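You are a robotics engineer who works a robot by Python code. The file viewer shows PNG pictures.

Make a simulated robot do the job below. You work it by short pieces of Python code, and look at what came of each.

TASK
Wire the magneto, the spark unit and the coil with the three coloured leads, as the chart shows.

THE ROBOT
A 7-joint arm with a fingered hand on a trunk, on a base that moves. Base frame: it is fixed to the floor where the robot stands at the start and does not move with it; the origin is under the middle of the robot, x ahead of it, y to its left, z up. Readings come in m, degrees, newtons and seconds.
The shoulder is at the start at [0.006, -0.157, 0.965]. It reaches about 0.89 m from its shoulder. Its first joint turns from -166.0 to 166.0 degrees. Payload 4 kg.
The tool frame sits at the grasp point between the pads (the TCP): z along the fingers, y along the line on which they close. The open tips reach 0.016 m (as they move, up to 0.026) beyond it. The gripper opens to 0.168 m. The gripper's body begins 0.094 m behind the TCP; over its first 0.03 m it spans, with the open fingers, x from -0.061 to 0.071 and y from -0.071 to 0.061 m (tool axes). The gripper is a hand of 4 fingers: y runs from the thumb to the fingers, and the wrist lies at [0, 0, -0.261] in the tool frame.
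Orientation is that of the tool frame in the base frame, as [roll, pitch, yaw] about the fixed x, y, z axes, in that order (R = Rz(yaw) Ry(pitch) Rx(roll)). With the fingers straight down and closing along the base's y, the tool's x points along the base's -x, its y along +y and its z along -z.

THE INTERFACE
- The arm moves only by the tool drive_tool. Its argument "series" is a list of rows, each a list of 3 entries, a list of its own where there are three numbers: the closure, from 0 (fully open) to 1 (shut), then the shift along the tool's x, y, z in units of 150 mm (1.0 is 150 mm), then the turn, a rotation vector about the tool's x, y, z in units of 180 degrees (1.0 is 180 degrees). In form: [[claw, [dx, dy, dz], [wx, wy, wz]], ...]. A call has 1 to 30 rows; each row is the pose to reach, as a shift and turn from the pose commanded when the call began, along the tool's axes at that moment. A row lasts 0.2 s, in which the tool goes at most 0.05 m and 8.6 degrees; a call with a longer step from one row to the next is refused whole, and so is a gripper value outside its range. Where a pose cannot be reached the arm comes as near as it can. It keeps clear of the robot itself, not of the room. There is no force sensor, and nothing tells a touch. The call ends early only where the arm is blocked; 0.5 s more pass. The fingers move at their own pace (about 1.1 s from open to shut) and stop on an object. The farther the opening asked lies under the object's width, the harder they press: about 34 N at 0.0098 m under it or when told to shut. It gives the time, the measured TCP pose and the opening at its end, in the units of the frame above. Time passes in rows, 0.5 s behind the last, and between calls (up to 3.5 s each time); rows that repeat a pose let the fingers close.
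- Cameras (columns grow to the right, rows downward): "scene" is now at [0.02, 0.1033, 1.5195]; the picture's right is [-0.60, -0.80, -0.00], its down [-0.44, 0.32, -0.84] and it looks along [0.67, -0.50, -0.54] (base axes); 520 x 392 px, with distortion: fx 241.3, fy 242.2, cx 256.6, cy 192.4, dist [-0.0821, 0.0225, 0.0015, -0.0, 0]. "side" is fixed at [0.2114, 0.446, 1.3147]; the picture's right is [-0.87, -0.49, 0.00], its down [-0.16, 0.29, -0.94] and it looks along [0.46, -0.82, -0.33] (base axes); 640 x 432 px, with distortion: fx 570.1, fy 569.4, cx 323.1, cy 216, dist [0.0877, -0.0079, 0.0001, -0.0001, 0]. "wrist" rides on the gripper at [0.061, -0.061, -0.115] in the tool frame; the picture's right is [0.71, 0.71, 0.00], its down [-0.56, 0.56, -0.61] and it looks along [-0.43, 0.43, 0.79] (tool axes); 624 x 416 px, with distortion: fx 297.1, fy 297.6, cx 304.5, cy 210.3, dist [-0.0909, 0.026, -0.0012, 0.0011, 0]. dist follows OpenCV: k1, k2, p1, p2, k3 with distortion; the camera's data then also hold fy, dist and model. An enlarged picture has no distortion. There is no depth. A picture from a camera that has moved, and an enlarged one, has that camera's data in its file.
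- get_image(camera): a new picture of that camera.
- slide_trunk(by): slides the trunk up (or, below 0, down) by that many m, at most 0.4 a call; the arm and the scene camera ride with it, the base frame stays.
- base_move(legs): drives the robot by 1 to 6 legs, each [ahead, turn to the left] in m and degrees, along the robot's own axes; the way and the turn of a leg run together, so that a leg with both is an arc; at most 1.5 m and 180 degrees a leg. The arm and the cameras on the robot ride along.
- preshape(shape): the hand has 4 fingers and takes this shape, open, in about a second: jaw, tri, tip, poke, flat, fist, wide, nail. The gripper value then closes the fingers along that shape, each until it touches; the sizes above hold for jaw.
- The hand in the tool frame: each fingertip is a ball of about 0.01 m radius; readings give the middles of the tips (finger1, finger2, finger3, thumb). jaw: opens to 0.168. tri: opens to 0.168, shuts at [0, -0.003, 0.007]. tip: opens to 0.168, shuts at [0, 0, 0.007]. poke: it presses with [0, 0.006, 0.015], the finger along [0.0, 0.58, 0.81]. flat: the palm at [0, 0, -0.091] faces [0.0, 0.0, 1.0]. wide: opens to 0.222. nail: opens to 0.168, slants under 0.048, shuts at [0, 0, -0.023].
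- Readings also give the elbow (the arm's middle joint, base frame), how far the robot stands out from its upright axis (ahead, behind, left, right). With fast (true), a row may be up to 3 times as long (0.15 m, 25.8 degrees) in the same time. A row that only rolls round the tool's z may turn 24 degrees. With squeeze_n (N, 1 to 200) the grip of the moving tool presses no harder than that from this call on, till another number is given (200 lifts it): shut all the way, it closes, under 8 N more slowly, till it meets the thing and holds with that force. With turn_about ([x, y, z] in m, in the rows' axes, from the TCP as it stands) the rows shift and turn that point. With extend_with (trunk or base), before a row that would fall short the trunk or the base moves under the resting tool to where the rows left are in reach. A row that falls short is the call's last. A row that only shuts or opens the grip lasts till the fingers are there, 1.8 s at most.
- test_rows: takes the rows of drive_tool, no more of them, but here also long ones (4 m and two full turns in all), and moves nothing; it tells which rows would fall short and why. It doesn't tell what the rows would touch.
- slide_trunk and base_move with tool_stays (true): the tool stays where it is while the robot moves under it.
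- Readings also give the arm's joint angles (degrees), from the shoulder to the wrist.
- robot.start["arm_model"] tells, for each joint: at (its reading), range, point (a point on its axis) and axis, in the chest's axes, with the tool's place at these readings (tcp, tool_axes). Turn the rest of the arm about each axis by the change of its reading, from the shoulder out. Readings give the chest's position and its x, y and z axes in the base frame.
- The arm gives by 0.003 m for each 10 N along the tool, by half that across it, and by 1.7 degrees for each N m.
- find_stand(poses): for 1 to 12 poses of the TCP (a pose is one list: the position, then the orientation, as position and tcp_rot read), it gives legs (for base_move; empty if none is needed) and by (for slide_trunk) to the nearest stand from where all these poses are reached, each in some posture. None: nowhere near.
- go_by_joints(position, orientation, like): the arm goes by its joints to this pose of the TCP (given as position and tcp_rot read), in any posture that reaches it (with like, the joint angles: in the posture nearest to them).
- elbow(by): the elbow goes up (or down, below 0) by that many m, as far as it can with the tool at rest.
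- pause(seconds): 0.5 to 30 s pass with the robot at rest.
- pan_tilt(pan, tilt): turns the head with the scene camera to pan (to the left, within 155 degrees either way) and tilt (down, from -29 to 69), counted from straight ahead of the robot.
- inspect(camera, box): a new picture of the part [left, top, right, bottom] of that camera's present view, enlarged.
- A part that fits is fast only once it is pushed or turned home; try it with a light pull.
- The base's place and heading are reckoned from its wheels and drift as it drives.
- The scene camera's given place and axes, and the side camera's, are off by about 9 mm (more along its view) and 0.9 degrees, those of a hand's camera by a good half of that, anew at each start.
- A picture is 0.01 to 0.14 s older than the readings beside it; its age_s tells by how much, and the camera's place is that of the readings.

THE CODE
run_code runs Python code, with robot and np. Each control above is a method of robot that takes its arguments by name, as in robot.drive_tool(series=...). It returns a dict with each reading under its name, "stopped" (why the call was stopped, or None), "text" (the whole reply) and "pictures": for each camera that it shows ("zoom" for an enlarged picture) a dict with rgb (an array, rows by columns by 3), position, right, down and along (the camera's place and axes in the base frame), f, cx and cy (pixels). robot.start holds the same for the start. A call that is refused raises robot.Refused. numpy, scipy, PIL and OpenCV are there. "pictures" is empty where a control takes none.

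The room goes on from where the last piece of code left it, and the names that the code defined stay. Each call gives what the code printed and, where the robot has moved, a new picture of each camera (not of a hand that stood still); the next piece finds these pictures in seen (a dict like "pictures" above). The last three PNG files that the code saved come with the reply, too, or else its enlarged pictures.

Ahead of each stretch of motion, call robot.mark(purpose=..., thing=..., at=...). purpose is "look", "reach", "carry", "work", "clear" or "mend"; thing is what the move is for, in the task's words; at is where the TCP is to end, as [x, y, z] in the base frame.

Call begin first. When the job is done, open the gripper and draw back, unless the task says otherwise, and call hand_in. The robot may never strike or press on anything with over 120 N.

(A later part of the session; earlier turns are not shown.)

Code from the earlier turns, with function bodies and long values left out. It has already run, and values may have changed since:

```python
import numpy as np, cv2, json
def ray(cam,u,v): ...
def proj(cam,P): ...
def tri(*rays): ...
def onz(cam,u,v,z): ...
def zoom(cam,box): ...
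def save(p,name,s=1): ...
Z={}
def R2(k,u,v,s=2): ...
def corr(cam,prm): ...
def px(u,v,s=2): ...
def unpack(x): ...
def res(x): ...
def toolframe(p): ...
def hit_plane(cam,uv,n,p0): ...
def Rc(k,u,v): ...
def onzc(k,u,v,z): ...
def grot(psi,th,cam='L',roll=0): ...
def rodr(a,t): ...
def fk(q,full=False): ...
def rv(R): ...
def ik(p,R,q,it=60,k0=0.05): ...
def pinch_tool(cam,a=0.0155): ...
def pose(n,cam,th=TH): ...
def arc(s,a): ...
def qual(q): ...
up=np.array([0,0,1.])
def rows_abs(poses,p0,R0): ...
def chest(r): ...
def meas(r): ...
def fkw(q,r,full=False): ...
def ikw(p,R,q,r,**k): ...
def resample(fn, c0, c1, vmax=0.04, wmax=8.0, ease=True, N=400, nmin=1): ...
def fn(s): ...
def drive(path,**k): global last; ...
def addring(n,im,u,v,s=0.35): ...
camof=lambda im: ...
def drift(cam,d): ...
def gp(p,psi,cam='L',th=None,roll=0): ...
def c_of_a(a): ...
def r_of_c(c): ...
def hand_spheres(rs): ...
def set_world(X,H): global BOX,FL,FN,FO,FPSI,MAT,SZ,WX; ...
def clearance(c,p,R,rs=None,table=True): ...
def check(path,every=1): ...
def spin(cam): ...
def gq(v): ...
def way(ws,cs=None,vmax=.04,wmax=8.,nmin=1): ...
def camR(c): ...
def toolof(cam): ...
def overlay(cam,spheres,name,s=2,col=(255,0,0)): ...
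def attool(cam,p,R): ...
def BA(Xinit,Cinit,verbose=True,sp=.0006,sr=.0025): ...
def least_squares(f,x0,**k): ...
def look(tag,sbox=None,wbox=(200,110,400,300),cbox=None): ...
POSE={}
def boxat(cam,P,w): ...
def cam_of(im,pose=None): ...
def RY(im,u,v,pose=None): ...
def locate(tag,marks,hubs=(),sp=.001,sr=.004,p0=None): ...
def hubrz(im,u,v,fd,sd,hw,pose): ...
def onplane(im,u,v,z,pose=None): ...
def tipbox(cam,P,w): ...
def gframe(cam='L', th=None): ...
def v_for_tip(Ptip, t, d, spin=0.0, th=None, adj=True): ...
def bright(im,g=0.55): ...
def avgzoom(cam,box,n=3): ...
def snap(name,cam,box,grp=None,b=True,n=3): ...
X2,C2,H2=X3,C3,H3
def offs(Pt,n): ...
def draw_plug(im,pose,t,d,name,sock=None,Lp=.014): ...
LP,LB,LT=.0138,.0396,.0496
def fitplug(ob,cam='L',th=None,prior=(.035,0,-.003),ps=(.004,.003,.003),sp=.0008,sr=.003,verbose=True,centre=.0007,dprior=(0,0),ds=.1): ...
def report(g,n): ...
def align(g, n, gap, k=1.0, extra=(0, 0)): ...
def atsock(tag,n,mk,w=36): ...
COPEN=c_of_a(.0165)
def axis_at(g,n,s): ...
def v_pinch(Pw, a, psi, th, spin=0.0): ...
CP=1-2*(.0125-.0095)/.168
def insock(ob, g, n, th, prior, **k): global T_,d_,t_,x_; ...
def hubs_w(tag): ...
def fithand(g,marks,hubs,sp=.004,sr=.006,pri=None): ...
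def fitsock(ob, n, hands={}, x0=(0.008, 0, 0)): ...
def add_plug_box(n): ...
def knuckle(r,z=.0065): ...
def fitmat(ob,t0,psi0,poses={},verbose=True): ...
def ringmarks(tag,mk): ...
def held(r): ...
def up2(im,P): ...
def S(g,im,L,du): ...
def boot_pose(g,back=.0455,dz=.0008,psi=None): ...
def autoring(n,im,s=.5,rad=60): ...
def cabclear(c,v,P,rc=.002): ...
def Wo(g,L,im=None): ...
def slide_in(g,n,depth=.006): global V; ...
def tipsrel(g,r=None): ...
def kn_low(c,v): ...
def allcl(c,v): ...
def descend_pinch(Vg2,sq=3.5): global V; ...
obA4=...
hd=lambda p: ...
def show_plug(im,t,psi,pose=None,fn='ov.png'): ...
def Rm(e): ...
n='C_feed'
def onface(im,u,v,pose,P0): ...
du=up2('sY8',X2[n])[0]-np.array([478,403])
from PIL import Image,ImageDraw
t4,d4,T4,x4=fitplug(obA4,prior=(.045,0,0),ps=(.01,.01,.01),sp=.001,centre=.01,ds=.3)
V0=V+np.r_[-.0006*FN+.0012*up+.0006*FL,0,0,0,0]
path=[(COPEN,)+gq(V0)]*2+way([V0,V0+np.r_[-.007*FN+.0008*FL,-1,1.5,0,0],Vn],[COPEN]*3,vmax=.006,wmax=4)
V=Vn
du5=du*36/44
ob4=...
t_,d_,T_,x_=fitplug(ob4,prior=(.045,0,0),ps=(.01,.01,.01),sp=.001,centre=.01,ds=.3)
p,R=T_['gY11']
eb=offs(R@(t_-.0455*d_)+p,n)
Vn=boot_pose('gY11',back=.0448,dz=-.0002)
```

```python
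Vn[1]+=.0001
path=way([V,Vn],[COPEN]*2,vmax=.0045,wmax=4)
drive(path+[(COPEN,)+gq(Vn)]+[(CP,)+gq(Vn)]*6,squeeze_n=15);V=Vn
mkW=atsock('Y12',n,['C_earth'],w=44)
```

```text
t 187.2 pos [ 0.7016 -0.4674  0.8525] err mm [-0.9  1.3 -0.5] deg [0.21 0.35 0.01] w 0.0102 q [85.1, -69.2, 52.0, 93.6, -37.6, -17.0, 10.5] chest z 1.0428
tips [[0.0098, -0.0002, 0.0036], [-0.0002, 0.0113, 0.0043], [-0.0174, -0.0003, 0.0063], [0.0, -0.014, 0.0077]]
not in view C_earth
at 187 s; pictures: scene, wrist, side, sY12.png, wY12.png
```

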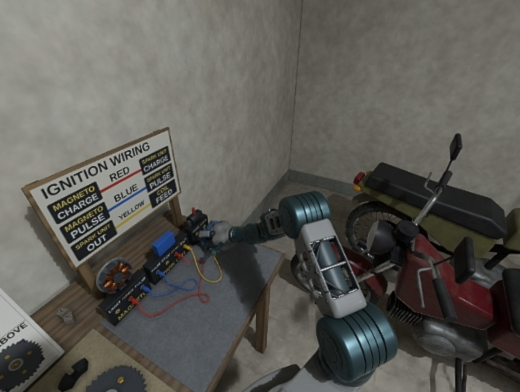

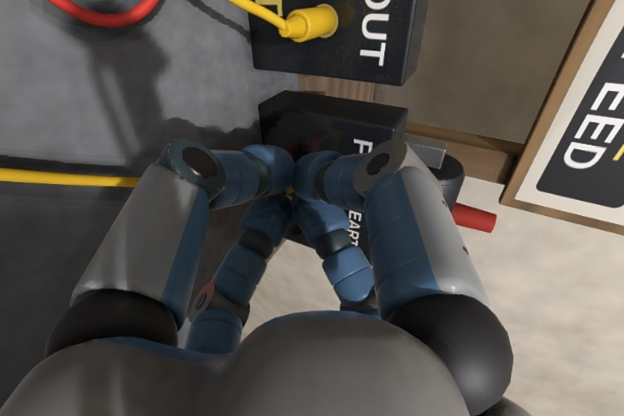

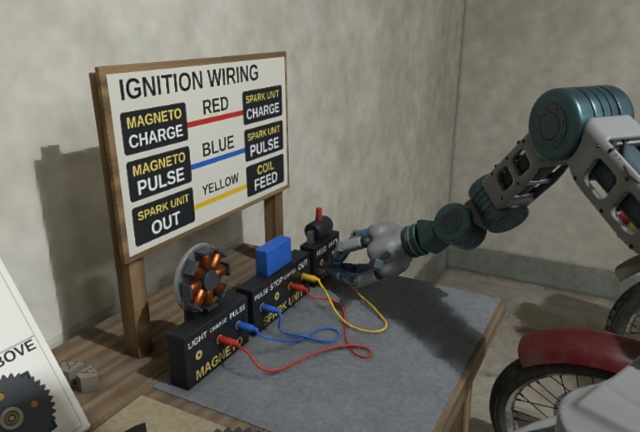

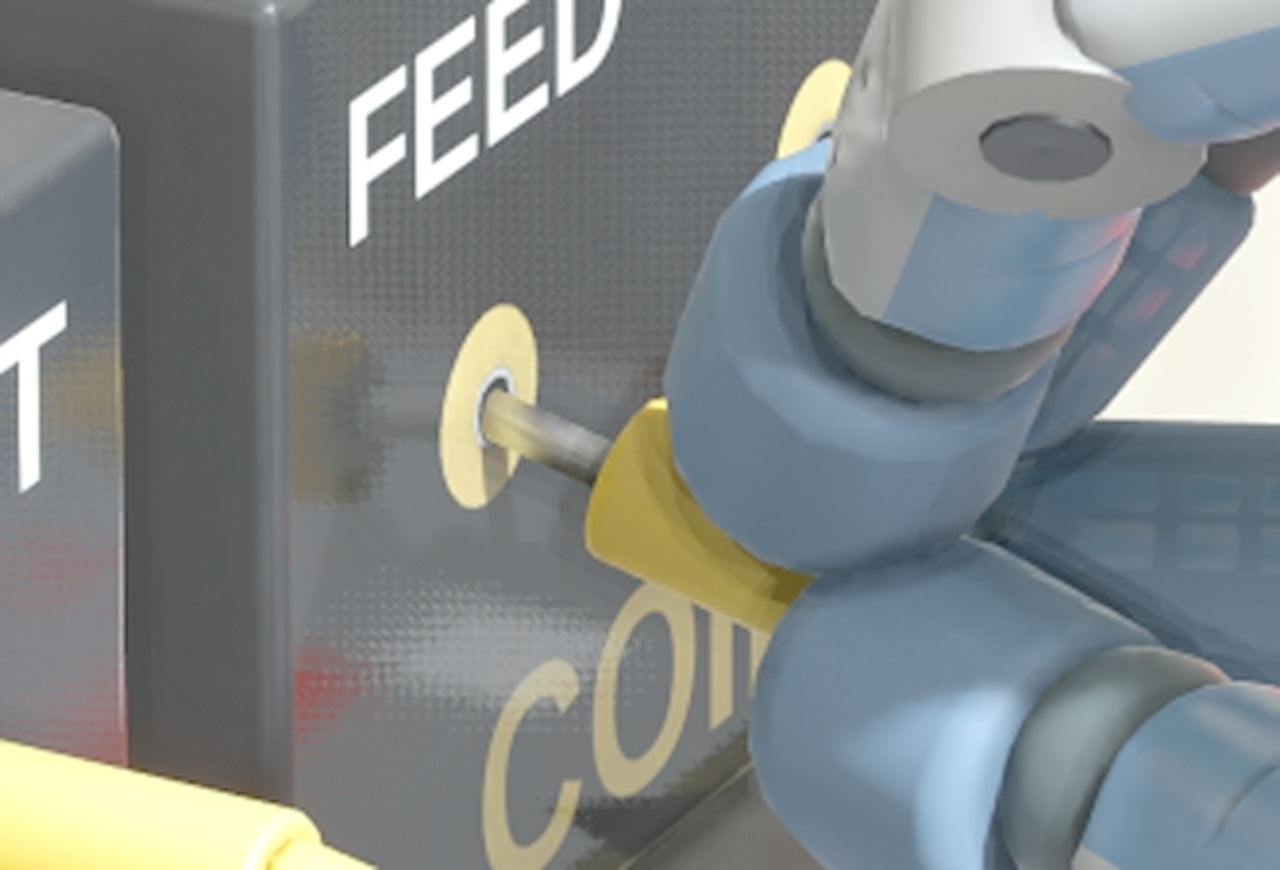

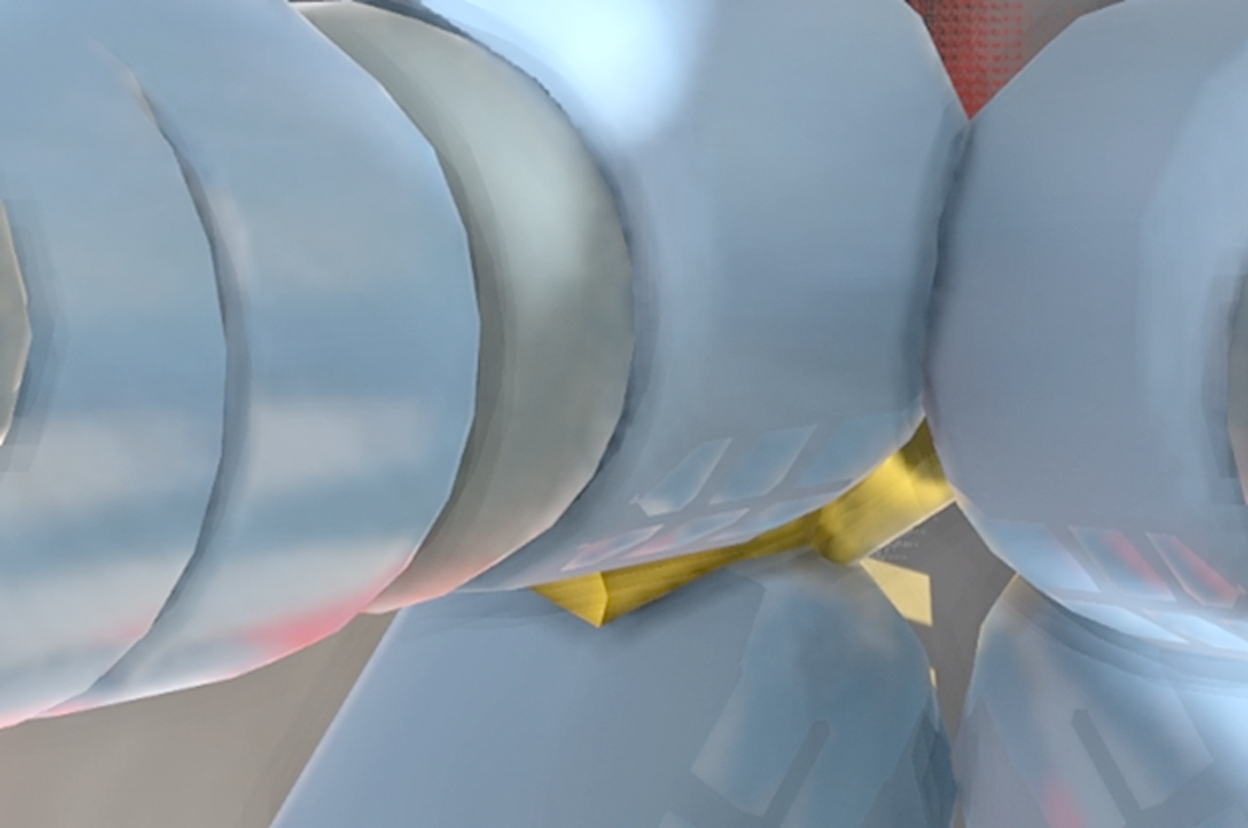

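```python
ob5=S('gY12','sY12',[('pin',520,455,.15),('pin',590,483,.15),('pin',503,391,.15),('pin',610,441,.15),('frim',585,525,.2),('frim',630,421,.2),('edge',604,561,.15),('edge',770,634,.15),('edge',660,398,.3)],du5)
ob5+=Wo('gY12',[('edge',950,503,.15),('edge',870,553,.15),('rrim',835,560,.4)])+[('gY12','wY12','mark',u,v,.3,k) for k,(u,v) in {'I1':(930,577),'I2':(931,626),'L1':(935,670)}.items()]+[('gY12','','thru',0,0,.3,n)]
t_,d_,T_,x_=fitplug(ob5,th=63,prior=(.047,0,.009),ps=(.003,.003,.005),sp=.0015,centre=.01,ds=.3)
report('gY12',n);p,R=T_['gY12'];eb=offs(R@(t_-.0455*d_)+p,n);print('boot',eb);tipsrel('gY12')
save(bright(Z['wA5']),'a.png',2);save(bright(Z['sA5']),'b.png',2)
```

```text
tip fwd/left/up mm [49.34  0.79 13.64] +- [0.97 0.86 0.62] yaw,pitch [ 2.5 14. ] +- [1.3 1. ]
gY12 dev [-1.71 -2.06 -1.  ] [ 0.1   0.11 -0.01]
res [ 0.1 -1.6 -0.5 -0.9  0.7 -1.1  0.4 -1.1 -0.7 -0.1 -0.9  1.2 -0.1  0.5  0.4  0.8 -0.2  0.4 -1.1 -0.9]
tip from C_feed fwd/left/up [5.7  0.38 1.07] dir left/up deg [ 1.1 13.8]
boot [-38.45  -0.49  -9.88]
f1 [-38.8   8.1  17.7] from axis 19.5
f2 [-38.2  -7.2  18.2] from axis 19.6
f3 [-50.2 -10.8   1.5] from axis 10.9
th [-46.5  11.1   2.4] from axis 11.3
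at 187 s; pictures: a.png, b.png
```

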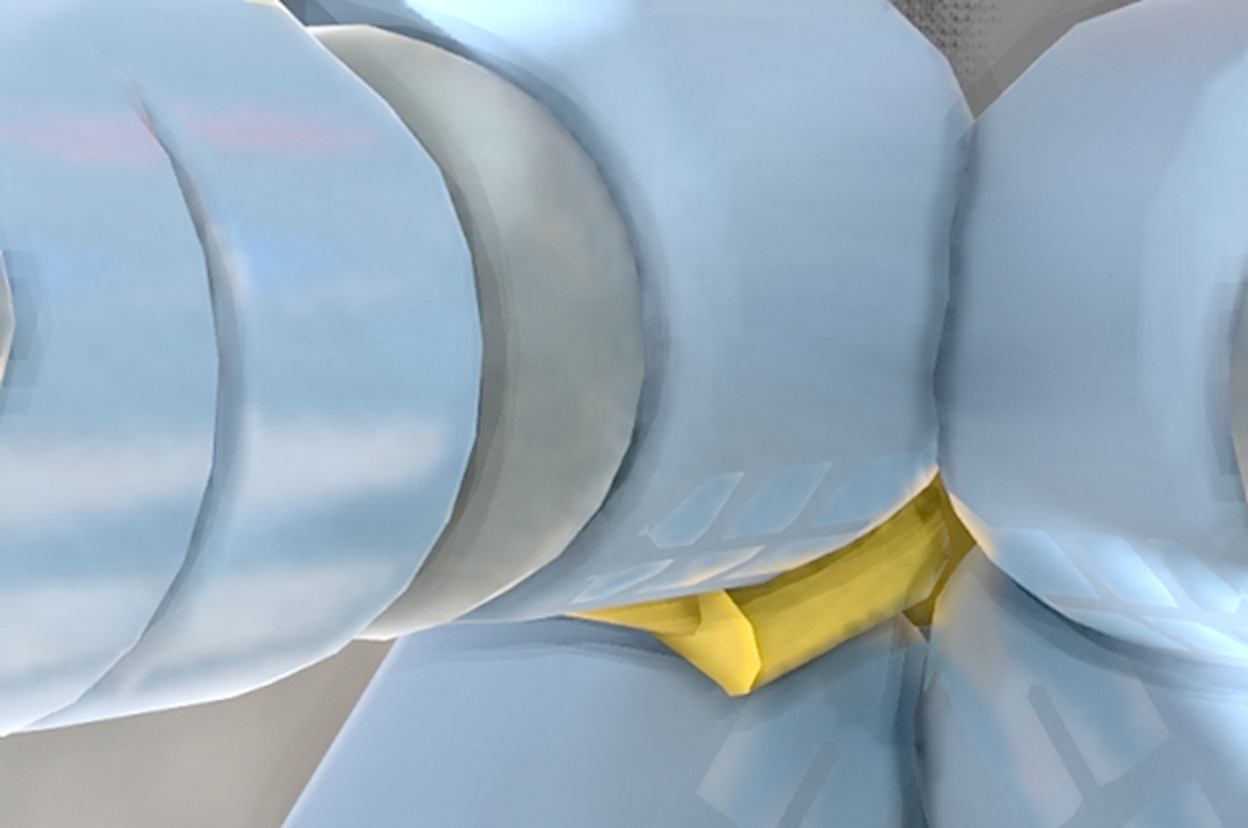

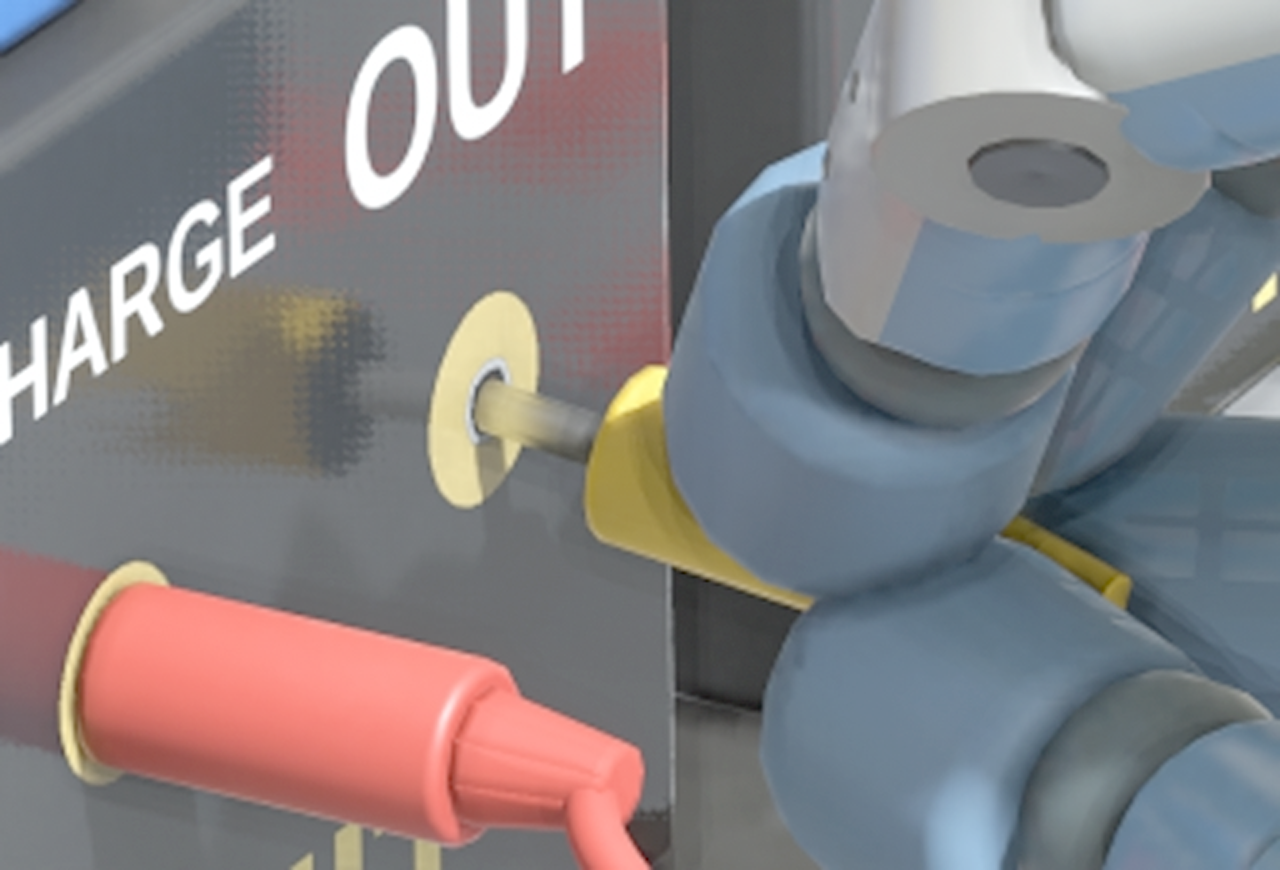

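```python
def overlay(g,ims,t,d,T):
    p,R=T[g];tw=R@t+p;dw=R@d;l=np.cross(up,dw);l/=np.linalg.norm(l);u=np.cross(dw,l)
    for j,im in enumerate(ims):
        I=Image.open(im+'.png').convert('RGB');D=ImageDraw.Draw(I);c=cam_of(im,T[g] if im[0]=='w' else None);o=-du5 if im[0]=='s' else np.zeros(2)
        for s,rr in((0,.0018),(LP,.006),(LB,.006),(LT,.003)):
            P=np.array([tw-s*dw+rr*(np.cos(a)*l+np.sin(a)*u) for a in np.linspace(0,6.3,30)]);uv=(proj(c,P)+.5)*2-.5+o;D.line([tuple(x) for x in uv],fill=(255,0,0),width=2)
        I.save('ov%d.png'%j)
t_,d_,T_,x_=fitplug(ob5,th=63,prior=(.0455,0,.012),ps=(.003,.003,.005),sp=.0015,centre=.01,ds=.3,dprior=(0,.22))
report('gY12',n);p,R=T_['gY12'];eb=offs(R@(t_-.0455*d_)+p,n);print('boot',eb);tipsrel('gY12')
overlay('gY12',['sY12','wY12'],t_,d_,T_)
```

```text
tip fwd/left/up mm [46.33  0.1  12.73] +- [0.99 0.85 0.63] yaw,pitch [-1.3 11.3] +- [1.5 1.2]
gY12 dev [-2.06 -1.66 -1.19] [-0.03  0.   -0.04]
res [ 0.1 -1.4 -0.3 -1.1  0.4 -0.5  0.6 -0.3 -0.8  0.4 -0.  -0.7  0.  -0.2  0.5  0.1 -0.1 -0.2 -1.3 -0.8]
tip from C_feed fwd/left/up [2.35 0.13 0.07] dir left/up deg [-2.6 11.2]
boot [-42.23   2.16  -8.84]
f1 [-36.9   6.1  16.2] from axis 17.3
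f2 [-35.4  -9.1  16.5] from axis 18.9
f3 [-46.4 -13.2  -0.7] from axis 13.2
th [-44.1   8.8   0.6] from axis 8.9
at 187 s; pictures: ov0.png, ov1.png
```

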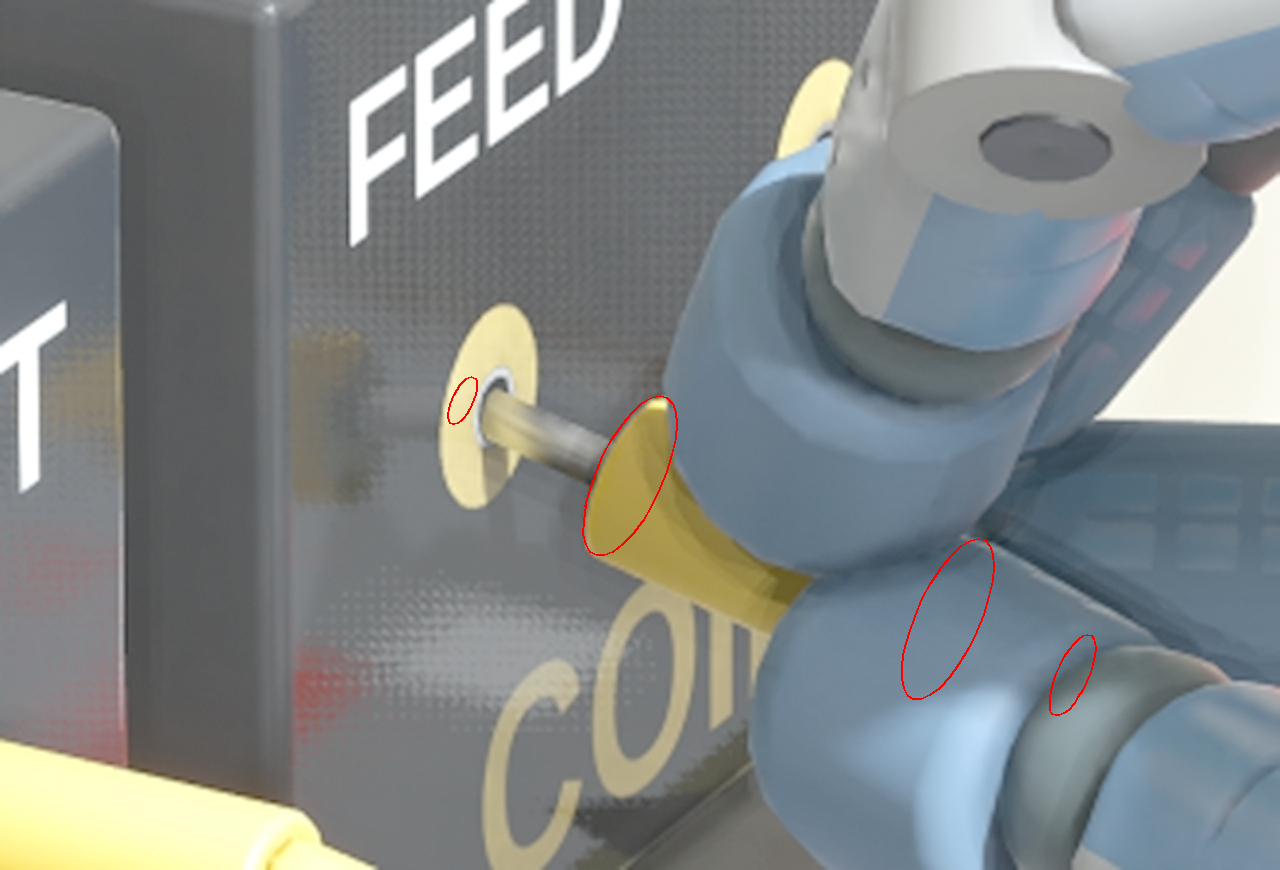

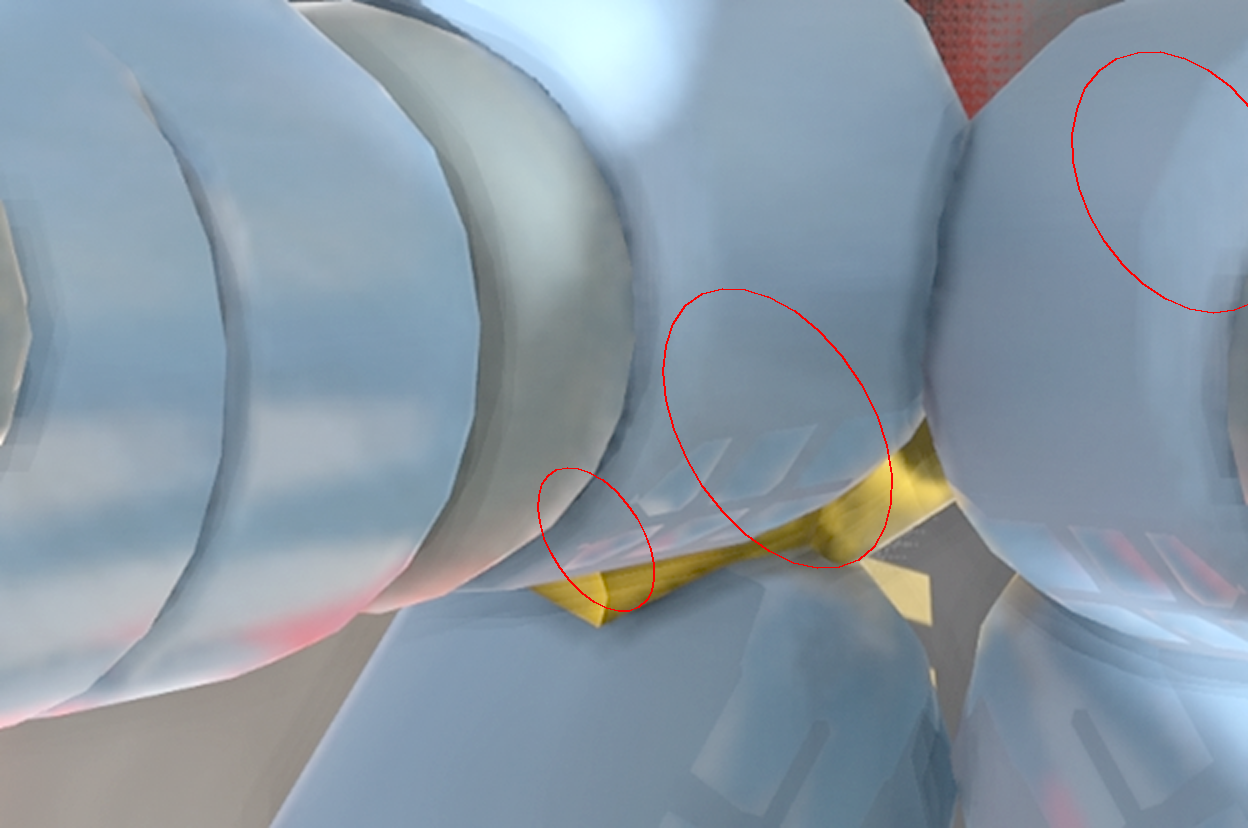

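```python
b_=t_-.0455*d_
def v_boot(V0,dB,tilt,psi):
    p0,R0=gq(V0);B=R0@b_+p0+dB;v=np.r_[V0[:3],psi,tilt,0,0];p,R=gq(v);v[:3]+=B-(R@b_+p);return v
Vm=v_boot(V,.0010*FN-.0007*FL+.0045*up,59.5,.4)
Va=v_boot(V,.0022*FN-.0013*FL+.0083*up,56.5,.9)
Vn=Va+np.r_[.005*FN+.0003*up,0,0,0,0]
path=way([V,Vm,Va,Vn],[CP]*4,vmax=.0025,wmax=3);print(len(path),clearance(*path[-1]),clearance(CP,*gq(Va+np.r_[.012*FN,0,0,0,0])))
robot.mark(purpose='work',thing='yellow plug in coil FEED: push home',at=list(map(float,gq(Va+np.r_[.010*FN,0,0,0,0])[0])))
drive(path);V=Vn
mkW=atsock('Y13',n,[],w=44)
```

```text
7 ((np.float64(12.1), 'coil', 'tip0'), (np.float64(37.9), 'dist2')) ((np.float64(5.1), 'coil', 'tip0'), (np.float64(37.6), 'dist2'))
t 188.9 pos [ 0.707  -0.4698  0.8609] err mm [-4.3  0.1 -0.8] deg [-0.    0.27 -0.13] w 0.0103 q [81.3, -67.1, 47.5, 92.5, -32.6, -7.4, 15.1] chest z 1.0428
tips [[0.0098, -0.0002, 0.0036], [-0.0002, 0.0113, 0.0043], [-0.0174, -0.0003, 0.0063], [0.0, -0.014, 0.0077]]
at 189 s; pictures: scene, wrist, side, sY13.png, wY13.png
```

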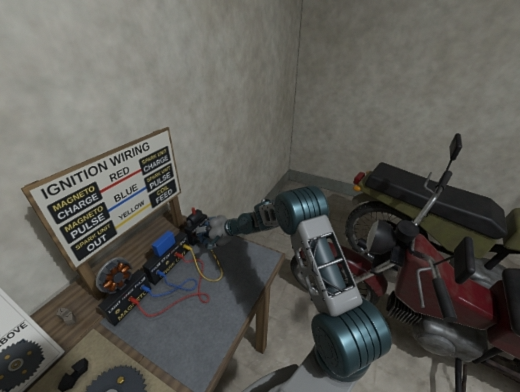

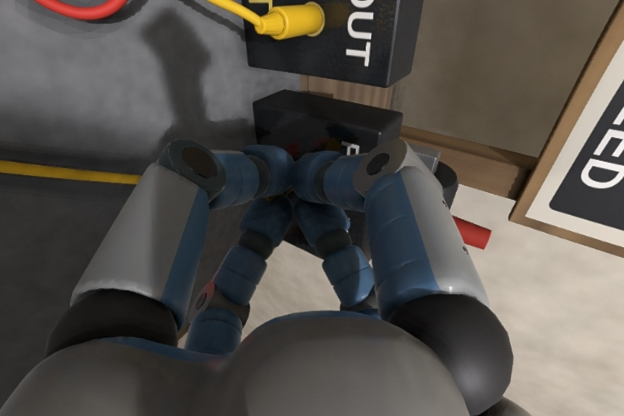

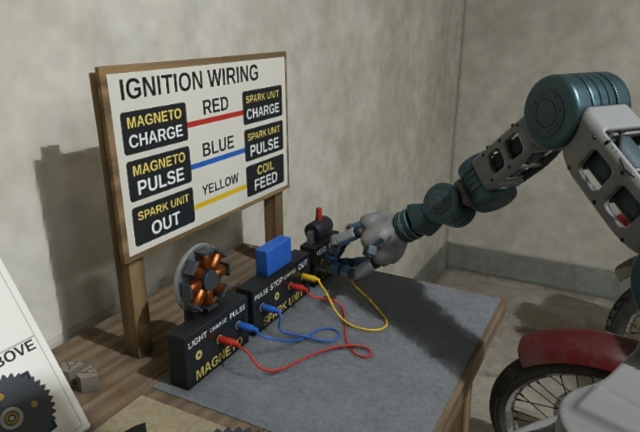

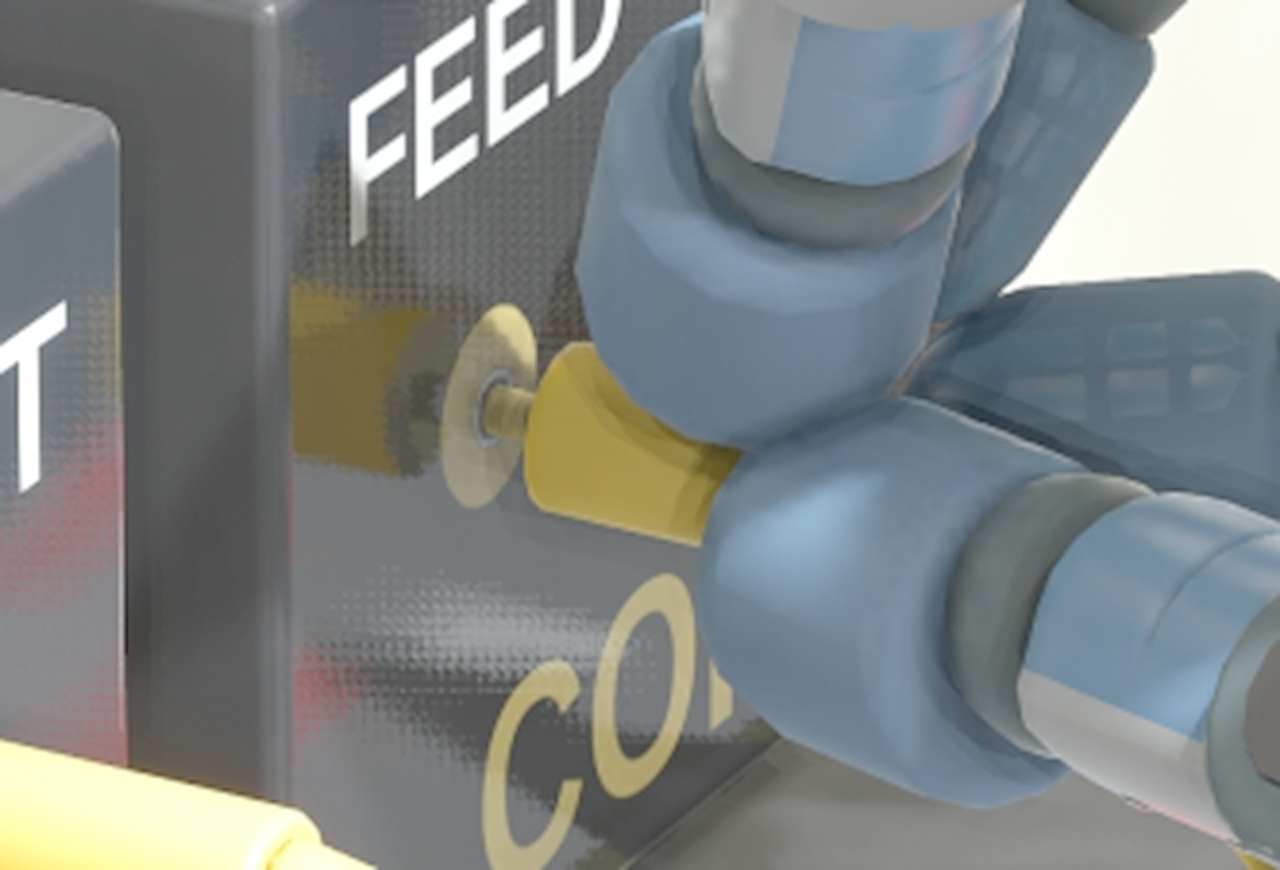

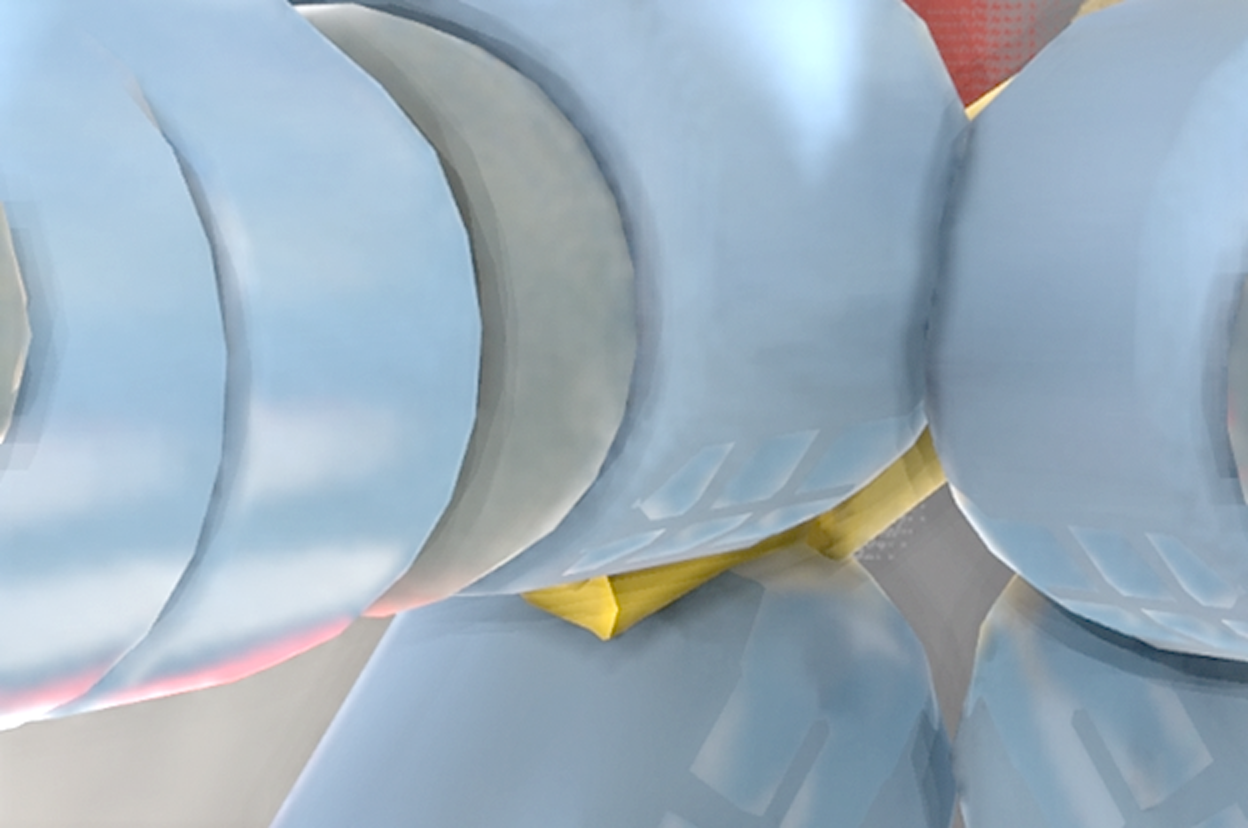

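```python
Vn=V+np.r_[.0102*FN+.0004*FL+.0005*up,0,0,0,0]
path=way([V,Vn],[CP]*2,vmax=.002);print(len(path),clearance(*path[-1]))
drive(path);V=Vn
snap('sY14','side',boxat('side',X2[n]-.012*FN,44))
save(bright(Z['sA7']),'a.png',2)
```

```text
7 ((np.float64(1.9), 'coil', 'tip0'), (np.float64(38.4), 'dist2'))
t 190.4 pos [ 0.7149 -0.4698  0.862 ] err mm [-6.5 -0.5 -0.2] deg [ 0.1   0.67 -0.34] w 0.0112 q [80.0, -66.4, 47.7, 91.5, -32.0, -6.6, 16.0] chest z 1.0435
tips [[0.0098, -0.0002, 0.0036], [-0.0002, 0.0113, 0.0043], [-0.0174, -0.0003, 0.0063], [0.0, -0.014, 0.0077]]
at 190 s; pictures: scene, wrist, side, sY14.png, a.png
```

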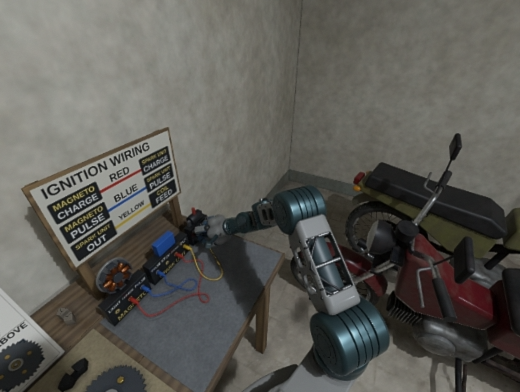

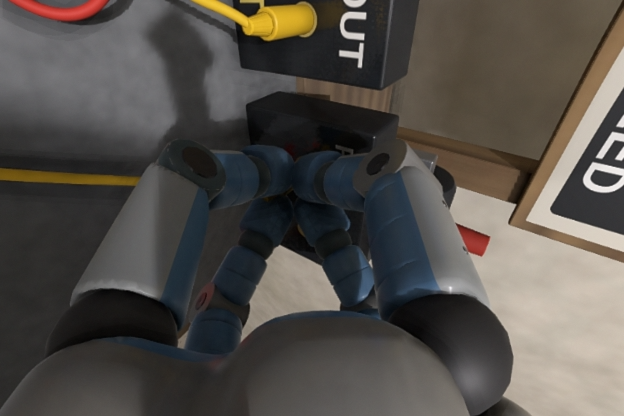

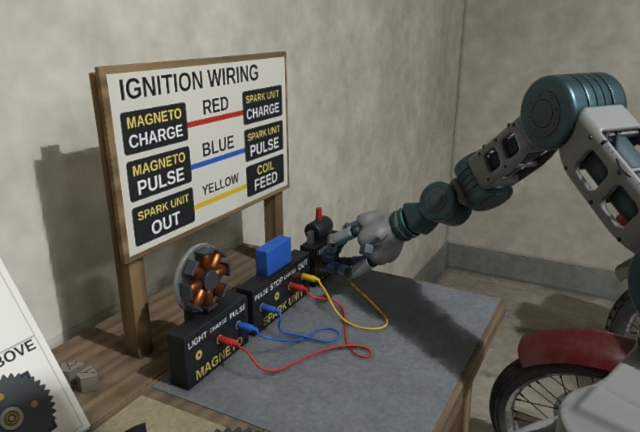

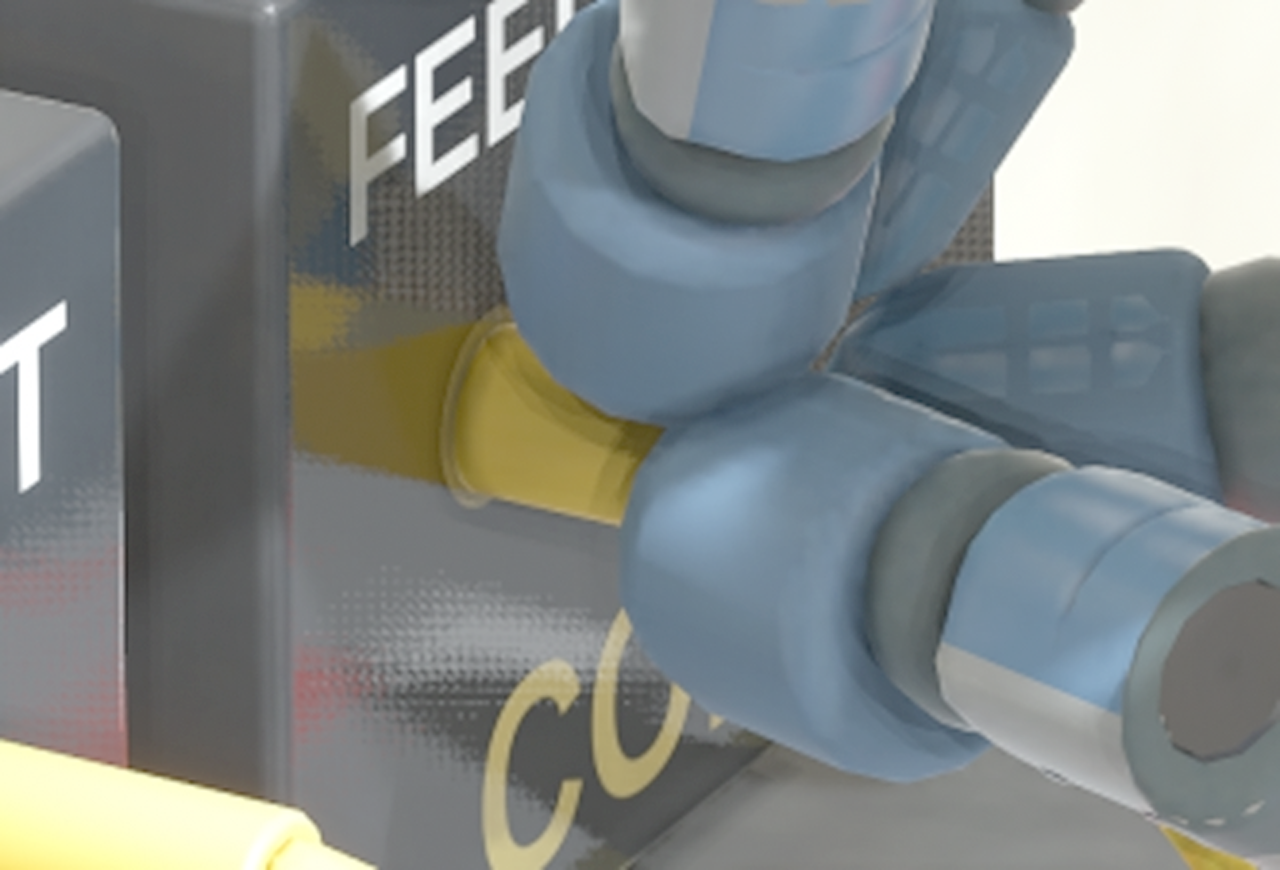

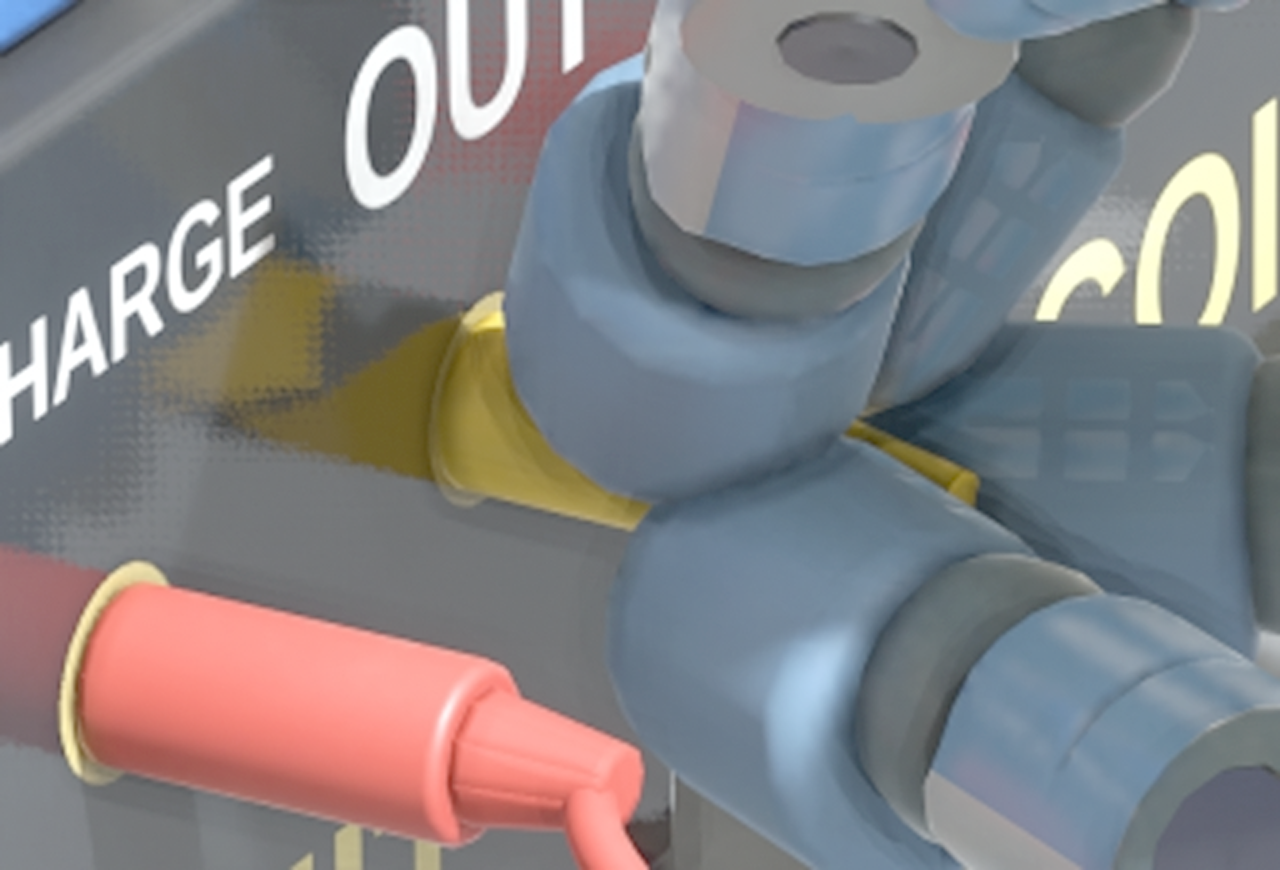

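```python
Vn=V+np.r_[.0020*FN,0,0,0,0]
drive(way([V,Vn],[CP]*2,vmax=.0021));V=Vn
snap('sY15','side',boxat('side',X2[n]-.012*FN,44))
Vn=V+np.r_[-.0088*FN-.0004*FL-.0004*up,0,0,0,0]
robot.mark(purpose='work',thing='yellow plug in coil FEED: light pull',at=list(map(float,gq(Vn)[0])))
drive(way([V,Vn],[CP]*2,vmax=.003));V=Vn
snap('sY16','side',boxat('side',X2[n]-.012*FN,44))
add_plug_box(n)
```

```text
t 190.8 pos [ 0.7151 -0.4698  0.8618] err mm [-8.3 -0.6 -0.4] deg [ 0.1   0.67 -0.44] w 0.0113 q [79.9, -66.3, 47.8, 91.4, -31.9, -6.6, 16.1] chest z 1.0435
tips [[0.0098, -0.0002, 0.0036], [-0.0002, 0.0113, 0.0043], [-0.0174, -0.0003, 0.0063], [0.0, -0.014, 0.0077]]
t 191.9 pos [ 0.7137 -0.4697  0.8629] err mm [-1.   0.1  1.1] deg [-0.09  0.32 -0.13] w 0.0113 q [80.3, -66.5, 47.7, 92.0, -32.4, -7.3, 15.5] chest z 1.0414
tips [[0.0098, -0.0002, 0.0036], [-0.0002, 0.0113, 0.0043], [-0.0174, -0.0003, 0.0063], [0.0, -0.014, 0.0077]]
at 192 s; pictures: scene, wrist, side, sY15.png, sY16.png
```

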